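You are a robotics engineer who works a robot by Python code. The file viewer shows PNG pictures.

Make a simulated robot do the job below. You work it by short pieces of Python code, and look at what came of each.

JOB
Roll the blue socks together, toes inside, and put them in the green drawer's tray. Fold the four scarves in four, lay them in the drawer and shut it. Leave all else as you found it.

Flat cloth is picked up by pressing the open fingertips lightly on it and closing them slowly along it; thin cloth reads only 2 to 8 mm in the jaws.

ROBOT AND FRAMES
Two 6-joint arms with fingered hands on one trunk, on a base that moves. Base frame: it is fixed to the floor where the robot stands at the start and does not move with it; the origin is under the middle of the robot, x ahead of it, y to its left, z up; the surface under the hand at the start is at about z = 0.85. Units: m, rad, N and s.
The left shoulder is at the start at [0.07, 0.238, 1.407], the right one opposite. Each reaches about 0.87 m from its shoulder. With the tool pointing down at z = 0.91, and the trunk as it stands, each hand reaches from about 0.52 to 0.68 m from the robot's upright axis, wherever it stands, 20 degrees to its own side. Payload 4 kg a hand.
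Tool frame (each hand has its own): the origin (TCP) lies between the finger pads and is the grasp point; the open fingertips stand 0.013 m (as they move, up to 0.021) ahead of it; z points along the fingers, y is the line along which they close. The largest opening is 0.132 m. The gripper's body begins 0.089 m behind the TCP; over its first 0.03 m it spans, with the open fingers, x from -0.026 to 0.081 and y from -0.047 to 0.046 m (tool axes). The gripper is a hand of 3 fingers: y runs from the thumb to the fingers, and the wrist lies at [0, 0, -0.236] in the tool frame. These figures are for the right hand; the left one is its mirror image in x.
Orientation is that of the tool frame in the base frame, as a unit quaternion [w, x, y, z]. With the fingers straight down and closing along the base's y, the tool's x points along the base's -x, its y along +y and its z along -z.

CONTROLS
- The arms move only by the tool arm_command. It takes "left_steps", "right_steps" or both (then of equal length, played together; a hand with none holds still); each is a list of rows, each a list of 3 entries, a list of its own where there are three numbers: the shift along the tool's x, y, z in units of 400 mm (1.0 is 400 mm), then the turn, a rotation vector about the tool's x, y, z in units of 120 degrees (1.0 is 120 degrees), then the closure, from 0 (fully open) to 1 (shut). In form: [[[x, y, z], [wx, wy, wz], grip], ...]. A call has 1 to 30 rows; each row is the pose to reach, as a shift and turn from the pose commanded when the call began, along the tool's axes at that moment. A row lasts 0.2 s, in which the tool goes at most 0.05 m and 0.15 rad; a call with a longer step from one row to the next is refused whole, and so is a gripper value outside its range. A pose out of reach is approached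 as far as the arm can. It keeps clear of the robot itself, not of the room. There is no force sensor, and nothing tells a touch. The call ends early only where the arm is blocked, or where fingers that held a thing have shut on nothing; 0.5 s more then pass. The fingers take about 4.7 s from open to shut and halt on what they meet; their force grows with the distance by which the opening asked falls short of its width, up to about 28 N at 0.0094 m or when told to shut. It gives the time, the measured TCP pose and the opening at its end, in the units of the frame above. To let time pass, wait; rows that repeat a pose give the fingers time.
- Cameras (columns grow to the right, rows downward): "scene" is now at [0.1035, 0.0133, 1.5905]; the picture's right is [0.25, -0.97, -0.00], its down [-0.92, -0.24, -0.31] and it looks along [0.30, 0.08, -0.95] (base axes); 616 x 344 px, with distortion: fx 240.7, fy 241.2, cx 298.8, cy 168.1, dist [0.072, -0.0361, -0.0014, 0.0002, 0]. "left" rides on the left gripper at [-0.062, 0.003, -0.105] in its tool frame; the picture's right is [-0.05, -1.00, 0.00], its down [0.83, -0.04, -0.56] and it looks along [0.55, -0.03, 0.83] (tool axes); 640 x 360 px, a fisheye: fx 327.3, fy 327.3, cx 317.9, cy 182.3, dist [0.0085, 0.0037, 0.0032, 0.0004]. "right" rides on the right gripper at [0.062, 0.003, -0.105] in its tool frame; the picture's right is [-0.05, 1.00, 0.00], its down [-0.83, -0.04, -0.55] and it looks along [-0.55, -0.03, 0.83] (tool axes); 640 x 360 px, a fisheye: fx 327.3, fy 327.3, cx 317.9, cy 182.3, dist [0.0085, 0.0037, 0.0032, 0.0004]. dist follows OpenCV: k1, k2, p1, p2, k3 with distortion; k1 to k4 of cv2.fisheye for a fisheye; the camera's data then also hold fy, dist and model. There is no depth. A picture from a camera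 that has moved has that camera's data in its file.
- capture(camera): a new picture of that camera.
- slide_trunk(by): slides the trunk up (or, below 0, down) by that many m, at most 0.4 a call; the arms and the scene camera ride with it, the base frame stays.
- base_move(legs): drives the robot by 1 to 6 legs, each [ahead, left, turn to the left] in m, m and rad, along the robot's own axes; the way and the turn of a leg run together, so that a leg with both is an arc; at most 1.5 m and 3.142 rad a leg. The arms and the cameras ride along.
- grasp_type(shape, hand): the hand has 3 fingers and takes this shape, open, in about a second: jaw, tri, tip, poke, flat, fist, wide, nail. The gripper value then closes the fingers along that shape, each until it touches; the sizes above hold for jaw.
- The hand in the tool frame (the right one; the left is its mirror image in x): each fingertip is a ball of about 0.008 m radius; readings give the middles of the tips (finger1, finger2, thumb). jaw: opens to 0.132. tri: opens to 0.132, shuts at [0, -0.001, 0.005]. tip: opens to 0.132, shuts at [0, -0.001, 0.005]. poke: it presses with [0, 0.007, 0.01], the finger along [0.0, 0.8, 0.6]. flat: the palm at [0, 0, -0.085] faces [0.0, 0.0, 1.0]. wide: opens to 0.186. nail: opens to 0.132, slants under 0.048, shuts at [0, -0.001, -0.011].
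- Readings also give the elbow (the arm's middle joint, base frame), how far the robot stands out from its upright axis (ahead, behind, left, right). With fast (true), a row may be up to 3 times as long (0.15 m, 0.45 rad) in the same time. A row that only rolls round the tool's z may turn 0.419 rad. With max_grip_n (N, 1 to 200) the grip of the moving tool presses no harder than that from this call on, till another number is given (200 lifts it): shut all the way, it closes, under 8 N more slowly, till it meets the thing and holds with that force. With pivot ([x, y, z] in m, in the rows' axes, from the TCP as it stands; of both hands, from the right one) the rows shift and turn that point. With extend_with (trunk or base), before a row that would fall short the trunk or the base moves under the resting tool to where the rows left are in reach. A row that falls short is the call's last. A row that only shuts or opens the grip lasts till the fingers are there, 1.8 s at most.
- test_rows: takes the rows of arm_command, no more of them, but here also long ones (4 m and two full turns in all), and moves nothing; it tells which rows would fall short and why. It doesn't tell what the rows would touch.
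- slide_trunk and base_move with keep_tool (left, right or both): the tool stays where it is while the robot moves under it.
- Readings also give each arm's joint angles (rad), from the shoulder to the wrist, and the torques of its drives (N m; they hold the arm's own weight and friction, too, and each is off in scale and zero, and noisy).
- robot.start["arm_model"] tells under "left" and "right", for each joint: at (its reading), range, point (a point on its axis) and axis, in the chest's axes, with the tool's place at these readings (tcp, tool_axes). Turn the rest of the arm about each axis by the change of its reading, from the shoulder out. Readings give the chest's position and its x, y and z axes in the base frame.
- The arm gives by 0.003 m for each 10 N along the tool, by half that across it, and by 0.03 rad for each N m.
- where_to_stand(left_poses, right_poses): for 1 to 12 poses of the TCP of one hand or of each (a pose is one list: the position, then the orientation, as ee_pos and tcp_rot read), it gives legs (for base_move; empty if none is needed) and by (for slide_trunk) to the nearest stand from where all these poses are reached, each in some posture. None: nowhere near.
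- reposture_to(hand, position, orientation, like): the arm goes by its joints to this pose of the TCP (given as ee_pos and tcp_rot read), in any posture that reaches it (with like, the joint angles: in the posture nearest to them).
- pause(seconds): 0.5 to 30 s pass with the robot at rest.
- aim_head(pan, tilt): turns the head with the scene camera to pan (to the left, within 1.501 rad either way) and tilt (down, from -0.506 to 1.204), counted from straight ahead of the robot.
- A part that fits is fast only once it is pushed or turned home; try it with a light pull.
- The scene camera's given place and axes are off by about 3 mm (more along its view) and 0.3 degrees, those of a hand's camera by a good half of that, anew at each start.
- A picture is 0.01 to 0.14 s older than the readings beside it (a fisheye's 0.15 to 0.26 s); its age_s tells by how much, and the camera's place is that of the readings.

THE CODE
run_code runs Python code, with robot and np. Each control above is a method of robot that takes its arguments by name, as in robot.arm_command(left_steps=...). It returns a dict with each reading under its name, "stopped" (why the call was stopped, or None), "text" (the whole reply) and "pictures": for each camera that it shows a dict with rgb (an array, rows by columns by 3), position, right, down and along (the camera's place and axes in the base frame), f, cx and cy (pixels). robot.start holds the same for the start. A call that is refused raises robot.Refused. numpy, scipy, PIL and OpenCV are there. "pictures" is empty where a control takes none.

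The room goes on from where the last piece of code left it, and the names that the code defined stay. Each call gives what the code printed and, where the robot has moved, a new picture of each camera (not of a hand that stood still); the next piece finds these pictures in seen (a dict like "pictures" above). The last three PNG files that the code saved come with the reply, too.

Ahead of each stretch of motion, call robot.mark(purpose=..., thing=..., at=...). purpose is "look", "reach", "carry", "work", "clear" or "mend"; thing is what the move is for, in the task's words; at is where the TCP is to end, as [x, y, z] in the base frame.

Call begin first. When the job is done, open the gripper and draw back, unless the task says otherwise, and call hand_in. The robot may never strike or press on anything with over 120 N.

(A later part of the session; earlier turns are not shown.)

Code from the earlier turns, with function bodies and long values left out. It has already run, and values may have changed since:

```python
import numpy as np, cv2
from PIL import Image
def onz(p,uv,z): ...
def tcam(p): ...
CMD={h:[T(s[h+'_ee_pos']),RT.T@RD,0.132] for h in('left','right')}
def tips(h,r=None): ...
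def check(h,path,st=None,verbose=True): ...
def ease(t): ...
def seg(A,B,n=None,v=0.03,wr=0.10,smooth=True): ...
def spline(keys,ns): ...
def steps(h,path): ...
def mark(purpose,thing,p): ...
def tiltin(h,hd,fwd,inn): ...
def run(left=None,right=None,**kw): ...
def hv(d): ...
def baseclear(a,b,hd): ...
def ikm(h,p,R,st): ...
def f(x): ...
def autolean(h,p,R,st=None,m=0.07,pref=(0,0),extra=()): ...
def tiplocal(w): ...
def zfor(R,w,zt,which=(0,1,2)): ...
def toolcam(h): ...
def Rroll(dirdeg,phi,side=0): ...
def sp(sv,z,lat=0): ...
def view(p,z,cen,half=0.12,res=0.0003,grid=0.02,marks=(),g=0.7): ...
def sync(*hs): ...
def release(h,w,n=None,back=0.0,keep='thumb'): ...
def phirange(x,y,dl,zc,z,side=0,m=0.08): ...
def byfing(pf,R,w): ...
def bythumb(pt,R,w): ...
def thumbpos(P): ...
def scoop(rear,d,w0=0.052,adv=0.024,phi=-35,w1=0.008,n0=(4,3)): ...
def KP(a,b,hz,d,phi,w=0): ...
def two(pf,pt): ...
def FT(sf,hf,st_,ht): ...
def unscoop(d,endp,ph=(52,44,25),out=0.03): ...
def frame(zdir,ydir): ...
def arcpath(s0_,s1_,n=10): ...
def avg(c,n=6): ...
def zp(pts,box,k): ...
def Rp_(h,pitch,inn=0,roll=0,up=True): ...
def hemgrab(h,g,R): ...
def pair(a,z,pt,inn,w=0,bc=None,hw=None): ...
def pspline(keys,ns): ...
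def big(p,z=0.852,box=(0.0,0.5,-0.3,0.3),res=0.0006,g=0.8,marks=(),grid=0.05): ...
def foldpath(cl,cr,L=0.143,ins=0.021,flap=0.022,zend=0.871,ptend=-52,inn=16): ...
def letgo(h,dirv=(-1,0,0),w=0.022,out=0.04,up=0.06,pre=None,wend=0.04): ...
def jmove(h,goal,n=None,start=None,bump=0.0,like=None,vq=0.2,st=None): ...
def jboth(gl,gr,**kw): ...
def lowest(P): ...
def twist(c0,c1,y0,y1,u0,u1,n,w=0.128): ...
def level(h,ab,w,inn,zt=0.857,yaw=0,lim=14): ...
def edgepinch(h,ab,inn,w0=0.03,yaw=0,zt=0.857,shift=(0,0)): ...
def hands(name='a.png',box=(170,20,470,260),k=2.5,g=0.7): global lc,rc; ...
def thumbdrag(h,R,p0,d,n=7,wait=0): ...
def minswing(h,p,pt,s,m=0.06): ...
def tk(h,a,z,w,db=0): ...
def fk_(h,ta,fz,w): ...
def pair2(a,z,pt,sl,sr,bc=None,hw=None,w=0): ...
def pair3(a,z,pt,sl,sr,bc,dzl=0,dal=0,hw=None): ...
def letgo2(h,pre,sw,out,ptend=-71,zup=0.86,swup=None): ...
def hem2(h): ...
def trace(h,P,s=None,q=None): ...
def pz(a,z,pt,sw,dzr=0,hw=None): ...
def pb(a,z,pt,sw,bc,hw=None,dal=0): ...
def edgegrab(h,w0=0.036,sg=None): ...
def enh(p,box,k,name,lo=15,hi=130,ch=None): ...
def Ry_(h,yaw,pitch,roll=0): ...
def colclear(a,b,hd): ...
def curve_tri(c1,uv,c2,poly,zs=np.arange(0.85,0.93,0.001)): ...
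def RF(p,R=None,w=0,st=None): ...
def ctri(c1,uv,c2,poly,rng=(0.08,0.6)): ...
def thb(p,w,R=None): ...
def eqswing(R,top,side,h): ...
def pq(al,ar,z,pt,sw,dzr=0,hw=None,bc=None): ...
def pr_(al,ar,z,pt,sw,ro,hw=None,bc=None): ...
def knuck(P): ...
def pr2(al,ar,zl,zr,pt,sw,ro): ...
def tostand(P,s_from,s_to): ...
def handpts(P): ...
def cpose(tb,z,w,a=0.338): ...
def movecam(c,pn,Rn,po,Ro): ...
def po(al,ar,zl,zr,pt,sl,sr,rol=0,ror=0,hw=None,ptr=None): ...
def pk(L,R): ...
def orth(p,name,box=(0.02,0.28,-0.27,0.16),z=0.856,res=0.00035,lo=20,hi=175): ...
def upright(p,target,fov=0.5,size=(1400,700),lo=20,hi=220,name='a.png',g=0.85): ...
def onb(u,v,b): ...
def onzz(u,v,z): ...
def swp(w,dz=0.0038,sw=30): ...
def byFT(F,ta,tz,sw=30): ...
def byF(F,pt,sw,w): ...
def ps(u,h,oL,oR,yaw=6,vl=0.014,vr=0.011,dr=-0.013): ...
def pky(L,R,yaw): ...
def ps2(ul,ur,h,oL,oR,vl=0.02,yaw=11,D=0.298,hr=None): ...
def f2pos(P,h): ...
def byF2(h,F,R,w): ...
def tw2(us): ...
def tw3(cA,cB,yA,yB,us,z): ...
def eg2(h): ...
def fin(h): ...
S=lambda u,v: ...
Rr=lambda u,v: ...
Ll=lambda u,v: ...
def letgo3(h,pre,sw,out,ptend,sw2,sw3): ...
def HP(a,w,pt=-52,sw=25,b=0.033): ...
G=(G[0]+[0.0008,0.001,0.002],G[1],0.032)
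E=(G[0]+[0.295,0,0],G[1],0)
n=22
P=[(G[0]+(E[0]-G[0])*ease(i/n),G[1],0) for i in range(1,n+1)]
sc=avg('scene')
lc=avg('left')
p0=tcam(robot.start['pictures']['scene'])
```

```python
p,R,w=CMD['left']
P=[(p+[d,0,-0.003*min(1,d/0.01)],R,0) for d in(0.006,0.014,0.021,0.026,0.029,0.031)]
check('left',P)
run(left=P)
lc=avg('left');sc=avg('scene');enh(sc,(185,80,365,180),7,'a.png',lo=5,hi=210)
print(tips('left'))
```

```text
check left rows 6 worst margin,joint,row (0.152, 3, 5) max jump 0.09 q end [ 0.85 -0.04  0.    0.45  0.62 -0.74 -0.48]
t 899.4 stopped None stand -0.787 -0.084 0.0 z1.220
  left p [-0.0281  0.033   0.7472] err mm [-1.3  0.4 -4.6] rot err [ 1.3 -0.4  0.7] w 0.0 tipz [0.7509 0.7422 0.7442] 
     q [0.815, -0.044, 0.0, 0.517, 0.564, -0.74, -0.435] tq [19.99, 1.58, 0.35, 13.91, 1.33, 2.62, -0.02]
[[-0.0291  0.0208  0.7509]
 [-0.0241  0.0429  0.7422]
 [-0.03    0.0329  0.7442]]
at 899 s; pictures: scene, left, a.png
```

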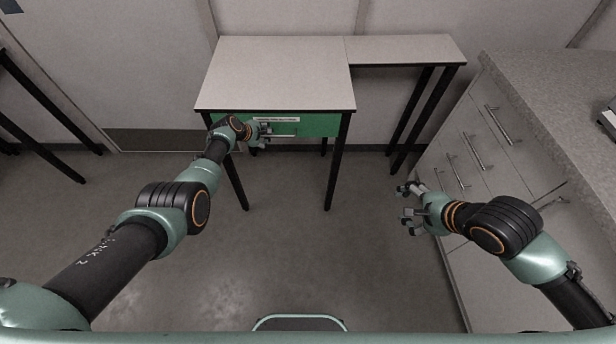

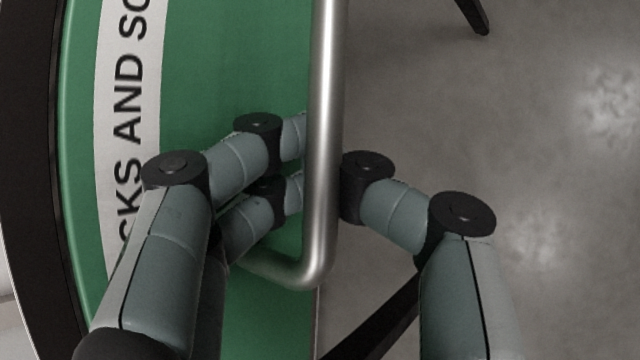

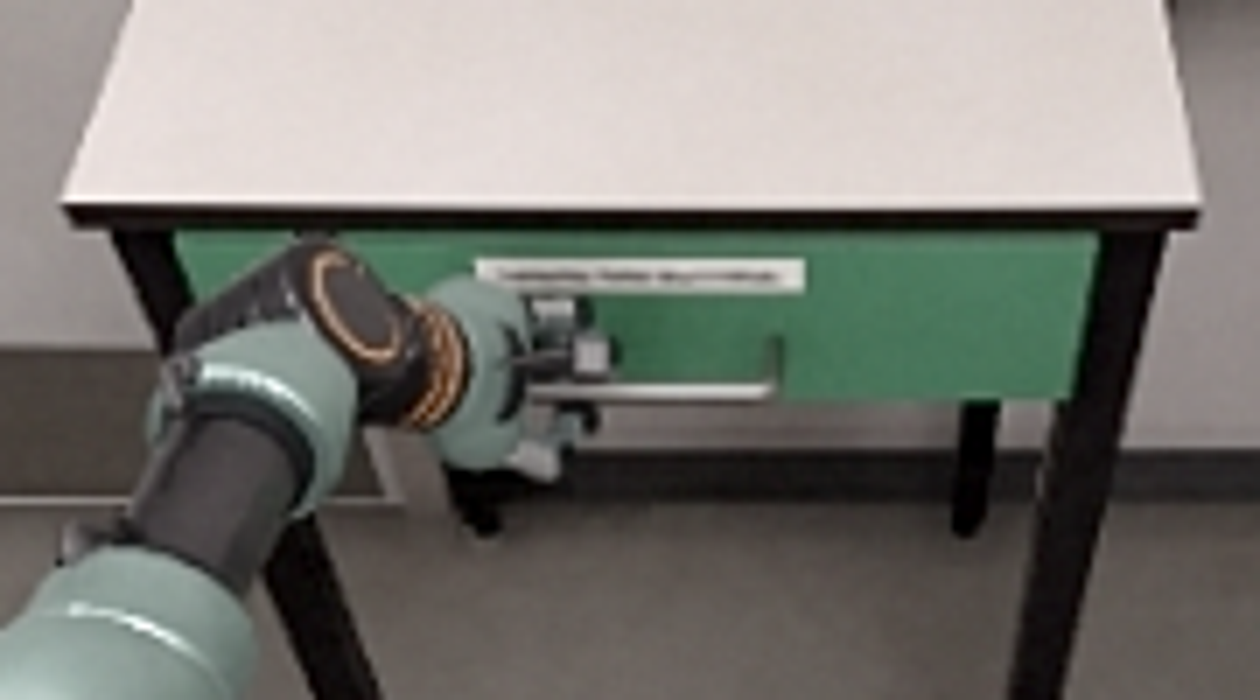

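```python
print('bar now (scene)',onz(sc,np.array([[185+700/7-.5,80+391/7-.5]]),0.761),'(left)',onz(lc,np.array([[325,60.]]),0.761))
orth(p0,'a.png',box=(-0.08,0.08,-0.15,0.15),res=0.00025,z=0.761,lo=5,hi=170)
orth(sc,'b.png',box=(-0.08,0.08,-0.15,0.15),res=0.00025,z=0.761,lo=5,hi=200)
enh(lc,(0,0,200,360),3,'c.png',lo=0,hi=150)
print(p0['position'],sc['position'])
```

```text
bar now (scene) [[-0.0401 -0.0291  0.761 ]] (left) [[-0.0389 -0.0023  0.761 ]]
[-0.253   0.0158  1.5905] [-0.6608 -0.0836  1.4226]
at 899 s; pictures: a.png, b.png, c.png
```

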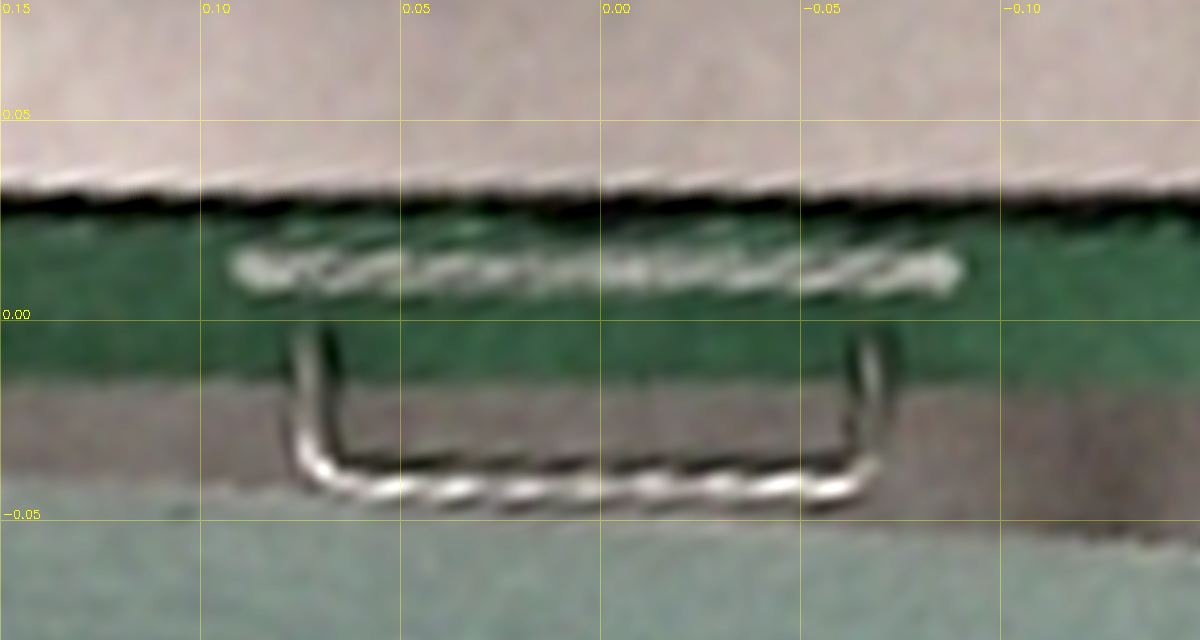

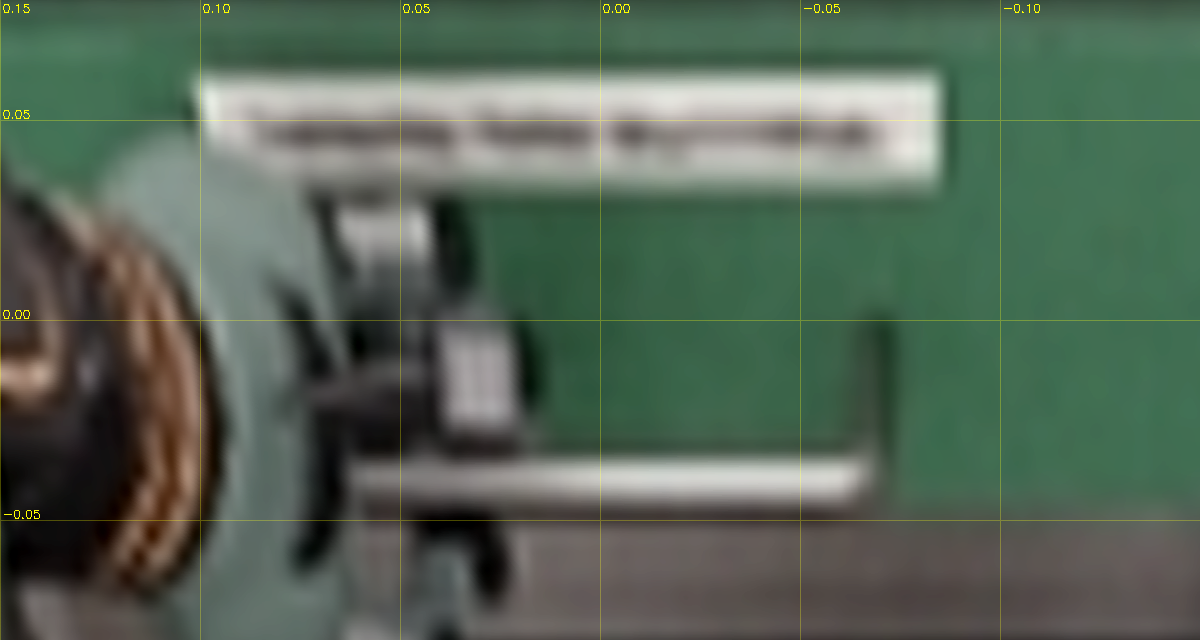

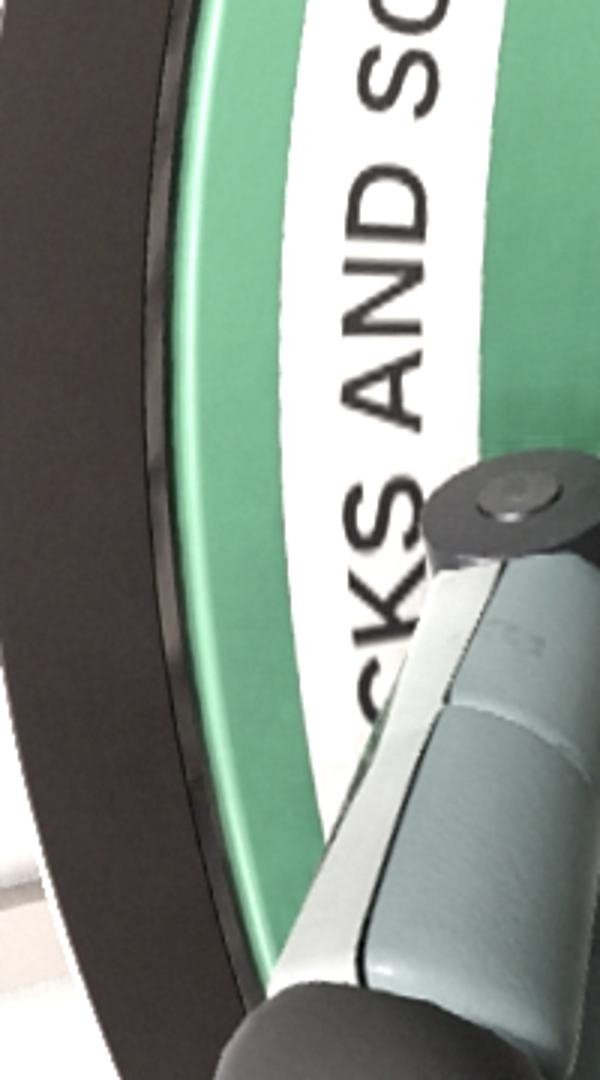

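```python
p,R,w=CMD['left']
run(left=[(p+[0.0015,0,-0.0005],R,0),(p+[0.003,0,-0.001],R,0)])
lc2=avg('left');sc2=avg('scene')
def barcol(c):
    row=c['rgb'][55:65,290:360].astype(float).mean((0,2));g=c['rgb'][55:65,290:360].astype(float).mean(0);m=(g[:,1]-g[:,0]);i=np.argmax(np.abs(np.diff(m)));return 290+i+0.5,290+np.argmax(row)
print(barcol(lc),barcol(lc2))
for s in(sc,sc2):
    col=s['rgb'][130:142,275:292].astype(float).mean((1,2));wt=np.clip(col-col[0]-10,0,None);print((np.arange(130,142)*wt).sum()/wt.sum())
```

```text
t 900.1 stopped None stand -0.788 -0.083 0.0 z1.220
  left p [-0.0261  0.0332  0.7465] err mm [-2.2  0.5 -4.3] rot err [ 1.2 -0.4  0.6] w 0.0 tipz [0.7503 0.7415 0.7435] 
     q [0.843, -0.044, 0.0, 0.459, 0.583, -0.717, -0.457] tq [20.72, 0.85, 0.58, 14.12, 1.44, 2.92, -0.03]
(np.float64(308.5), np.int64(326)) (np.float64(313.5), np.int64(331))
135.6811096108997
135.70912453760786
at 900 s; pictures: scene
```

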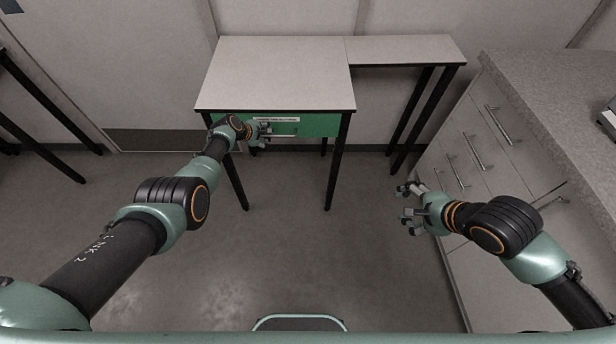

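```python
p,R,w=CMD['left'];p=p+[-0.002,0,-0.001];d=np.array([-0.62,0,0.79])
P=[(p+[-0.001,0,0],R,0.006),(p+[-0.002,0,0],R,0.012),(p+[-0.002,0,0]+0.002*d,R,0.018),(p+[-0.002,0,0]+0.005*d,R,0.024),(p+[-0.002,0,0]+0.008*d,R,0.029),(p+[-0.002,0,0]+0.011*d,R,0.031)]
end=(np.array([-0.30,0.15,0.90]),Rp_('left',-52,18),0.09)
P+=spline([P[-1],(p+0.05*d+[-0.002,0.004,0],R,0.036),(p+0.11*d+[-0.03,0.025,0],R,0.052),end],[3,3,8])
check('left',P);print(steps('left',P),max(handpts(x)[:,0].max() for x in P))
mark('clear','green drawer',end[0])
run(left=P)
sc3=avg('scene');enh(sc3,(185,20,480,220),4,'a.png',lo=5,hi=210)
col=sc3['rgb'][130:142,275:292].astype(float).mean((1,2));wt=np.clip(col-col[0]-10,0,None);v=(np.arange(130,142)*wt).sum()/wt.sum();print(v,onz(sc3,np.array([[284,v]]),0.761))
```

```text
check left rows 20 worst margin,joint,row (0.08, 3, 0) max jump 0.18 q end [-0.08  0.51  0.    2.27  0.68 -1.38  0.28]
(np.float64(0.0307), np.float64(0.015)) -0.00897045432901757
t 904.9 stopped None stand -0.789 -0.082 0.0 z1.220
  left p [-0.3024  0.146   0.9005] err mm [-2.4 -4.   0.5] rot err [ 1.3 -0.7  0.3] w 0.0879 tipz [0.9329 0.9256 0.8636] 
     q [-0.086, 0.459, 0.0, 2.302, 0.609, -1.414, 0.257] tq [3.83, 5.44, 0.75, 6.01, 0.14, 0.79, 0.03]
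135.4240844877246 [[-0.0405 -0.0265  0.761 ]]
at 905 s; pictures: scene, left, a.png
```

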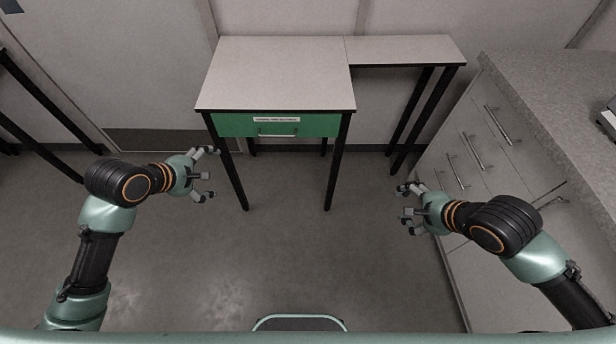

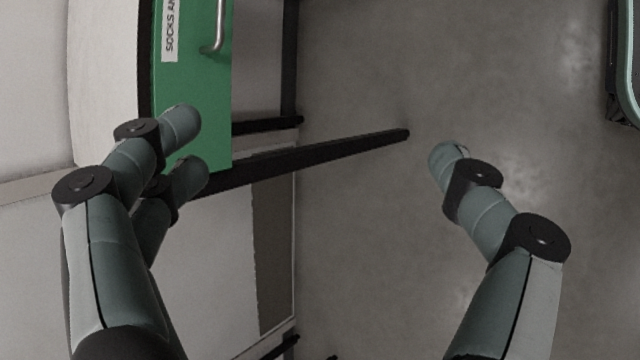

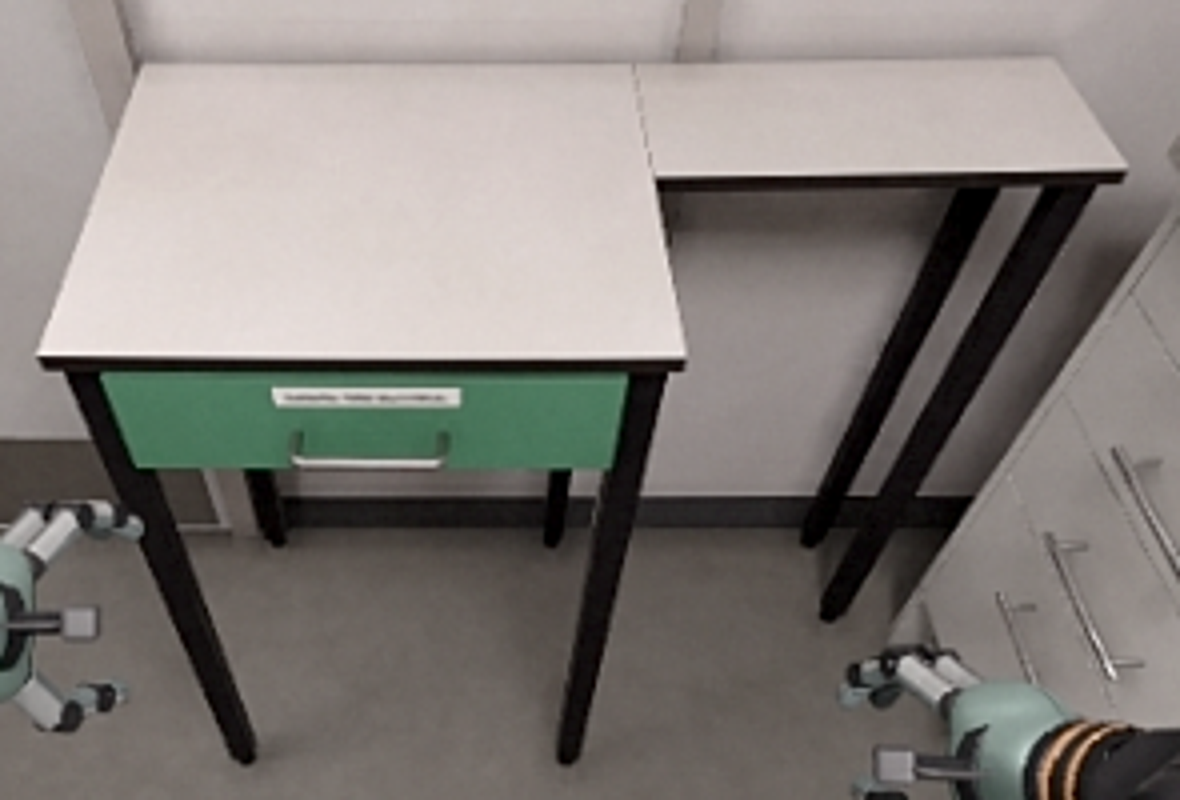

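Request:
hand_in()

```text
Handed in.
```

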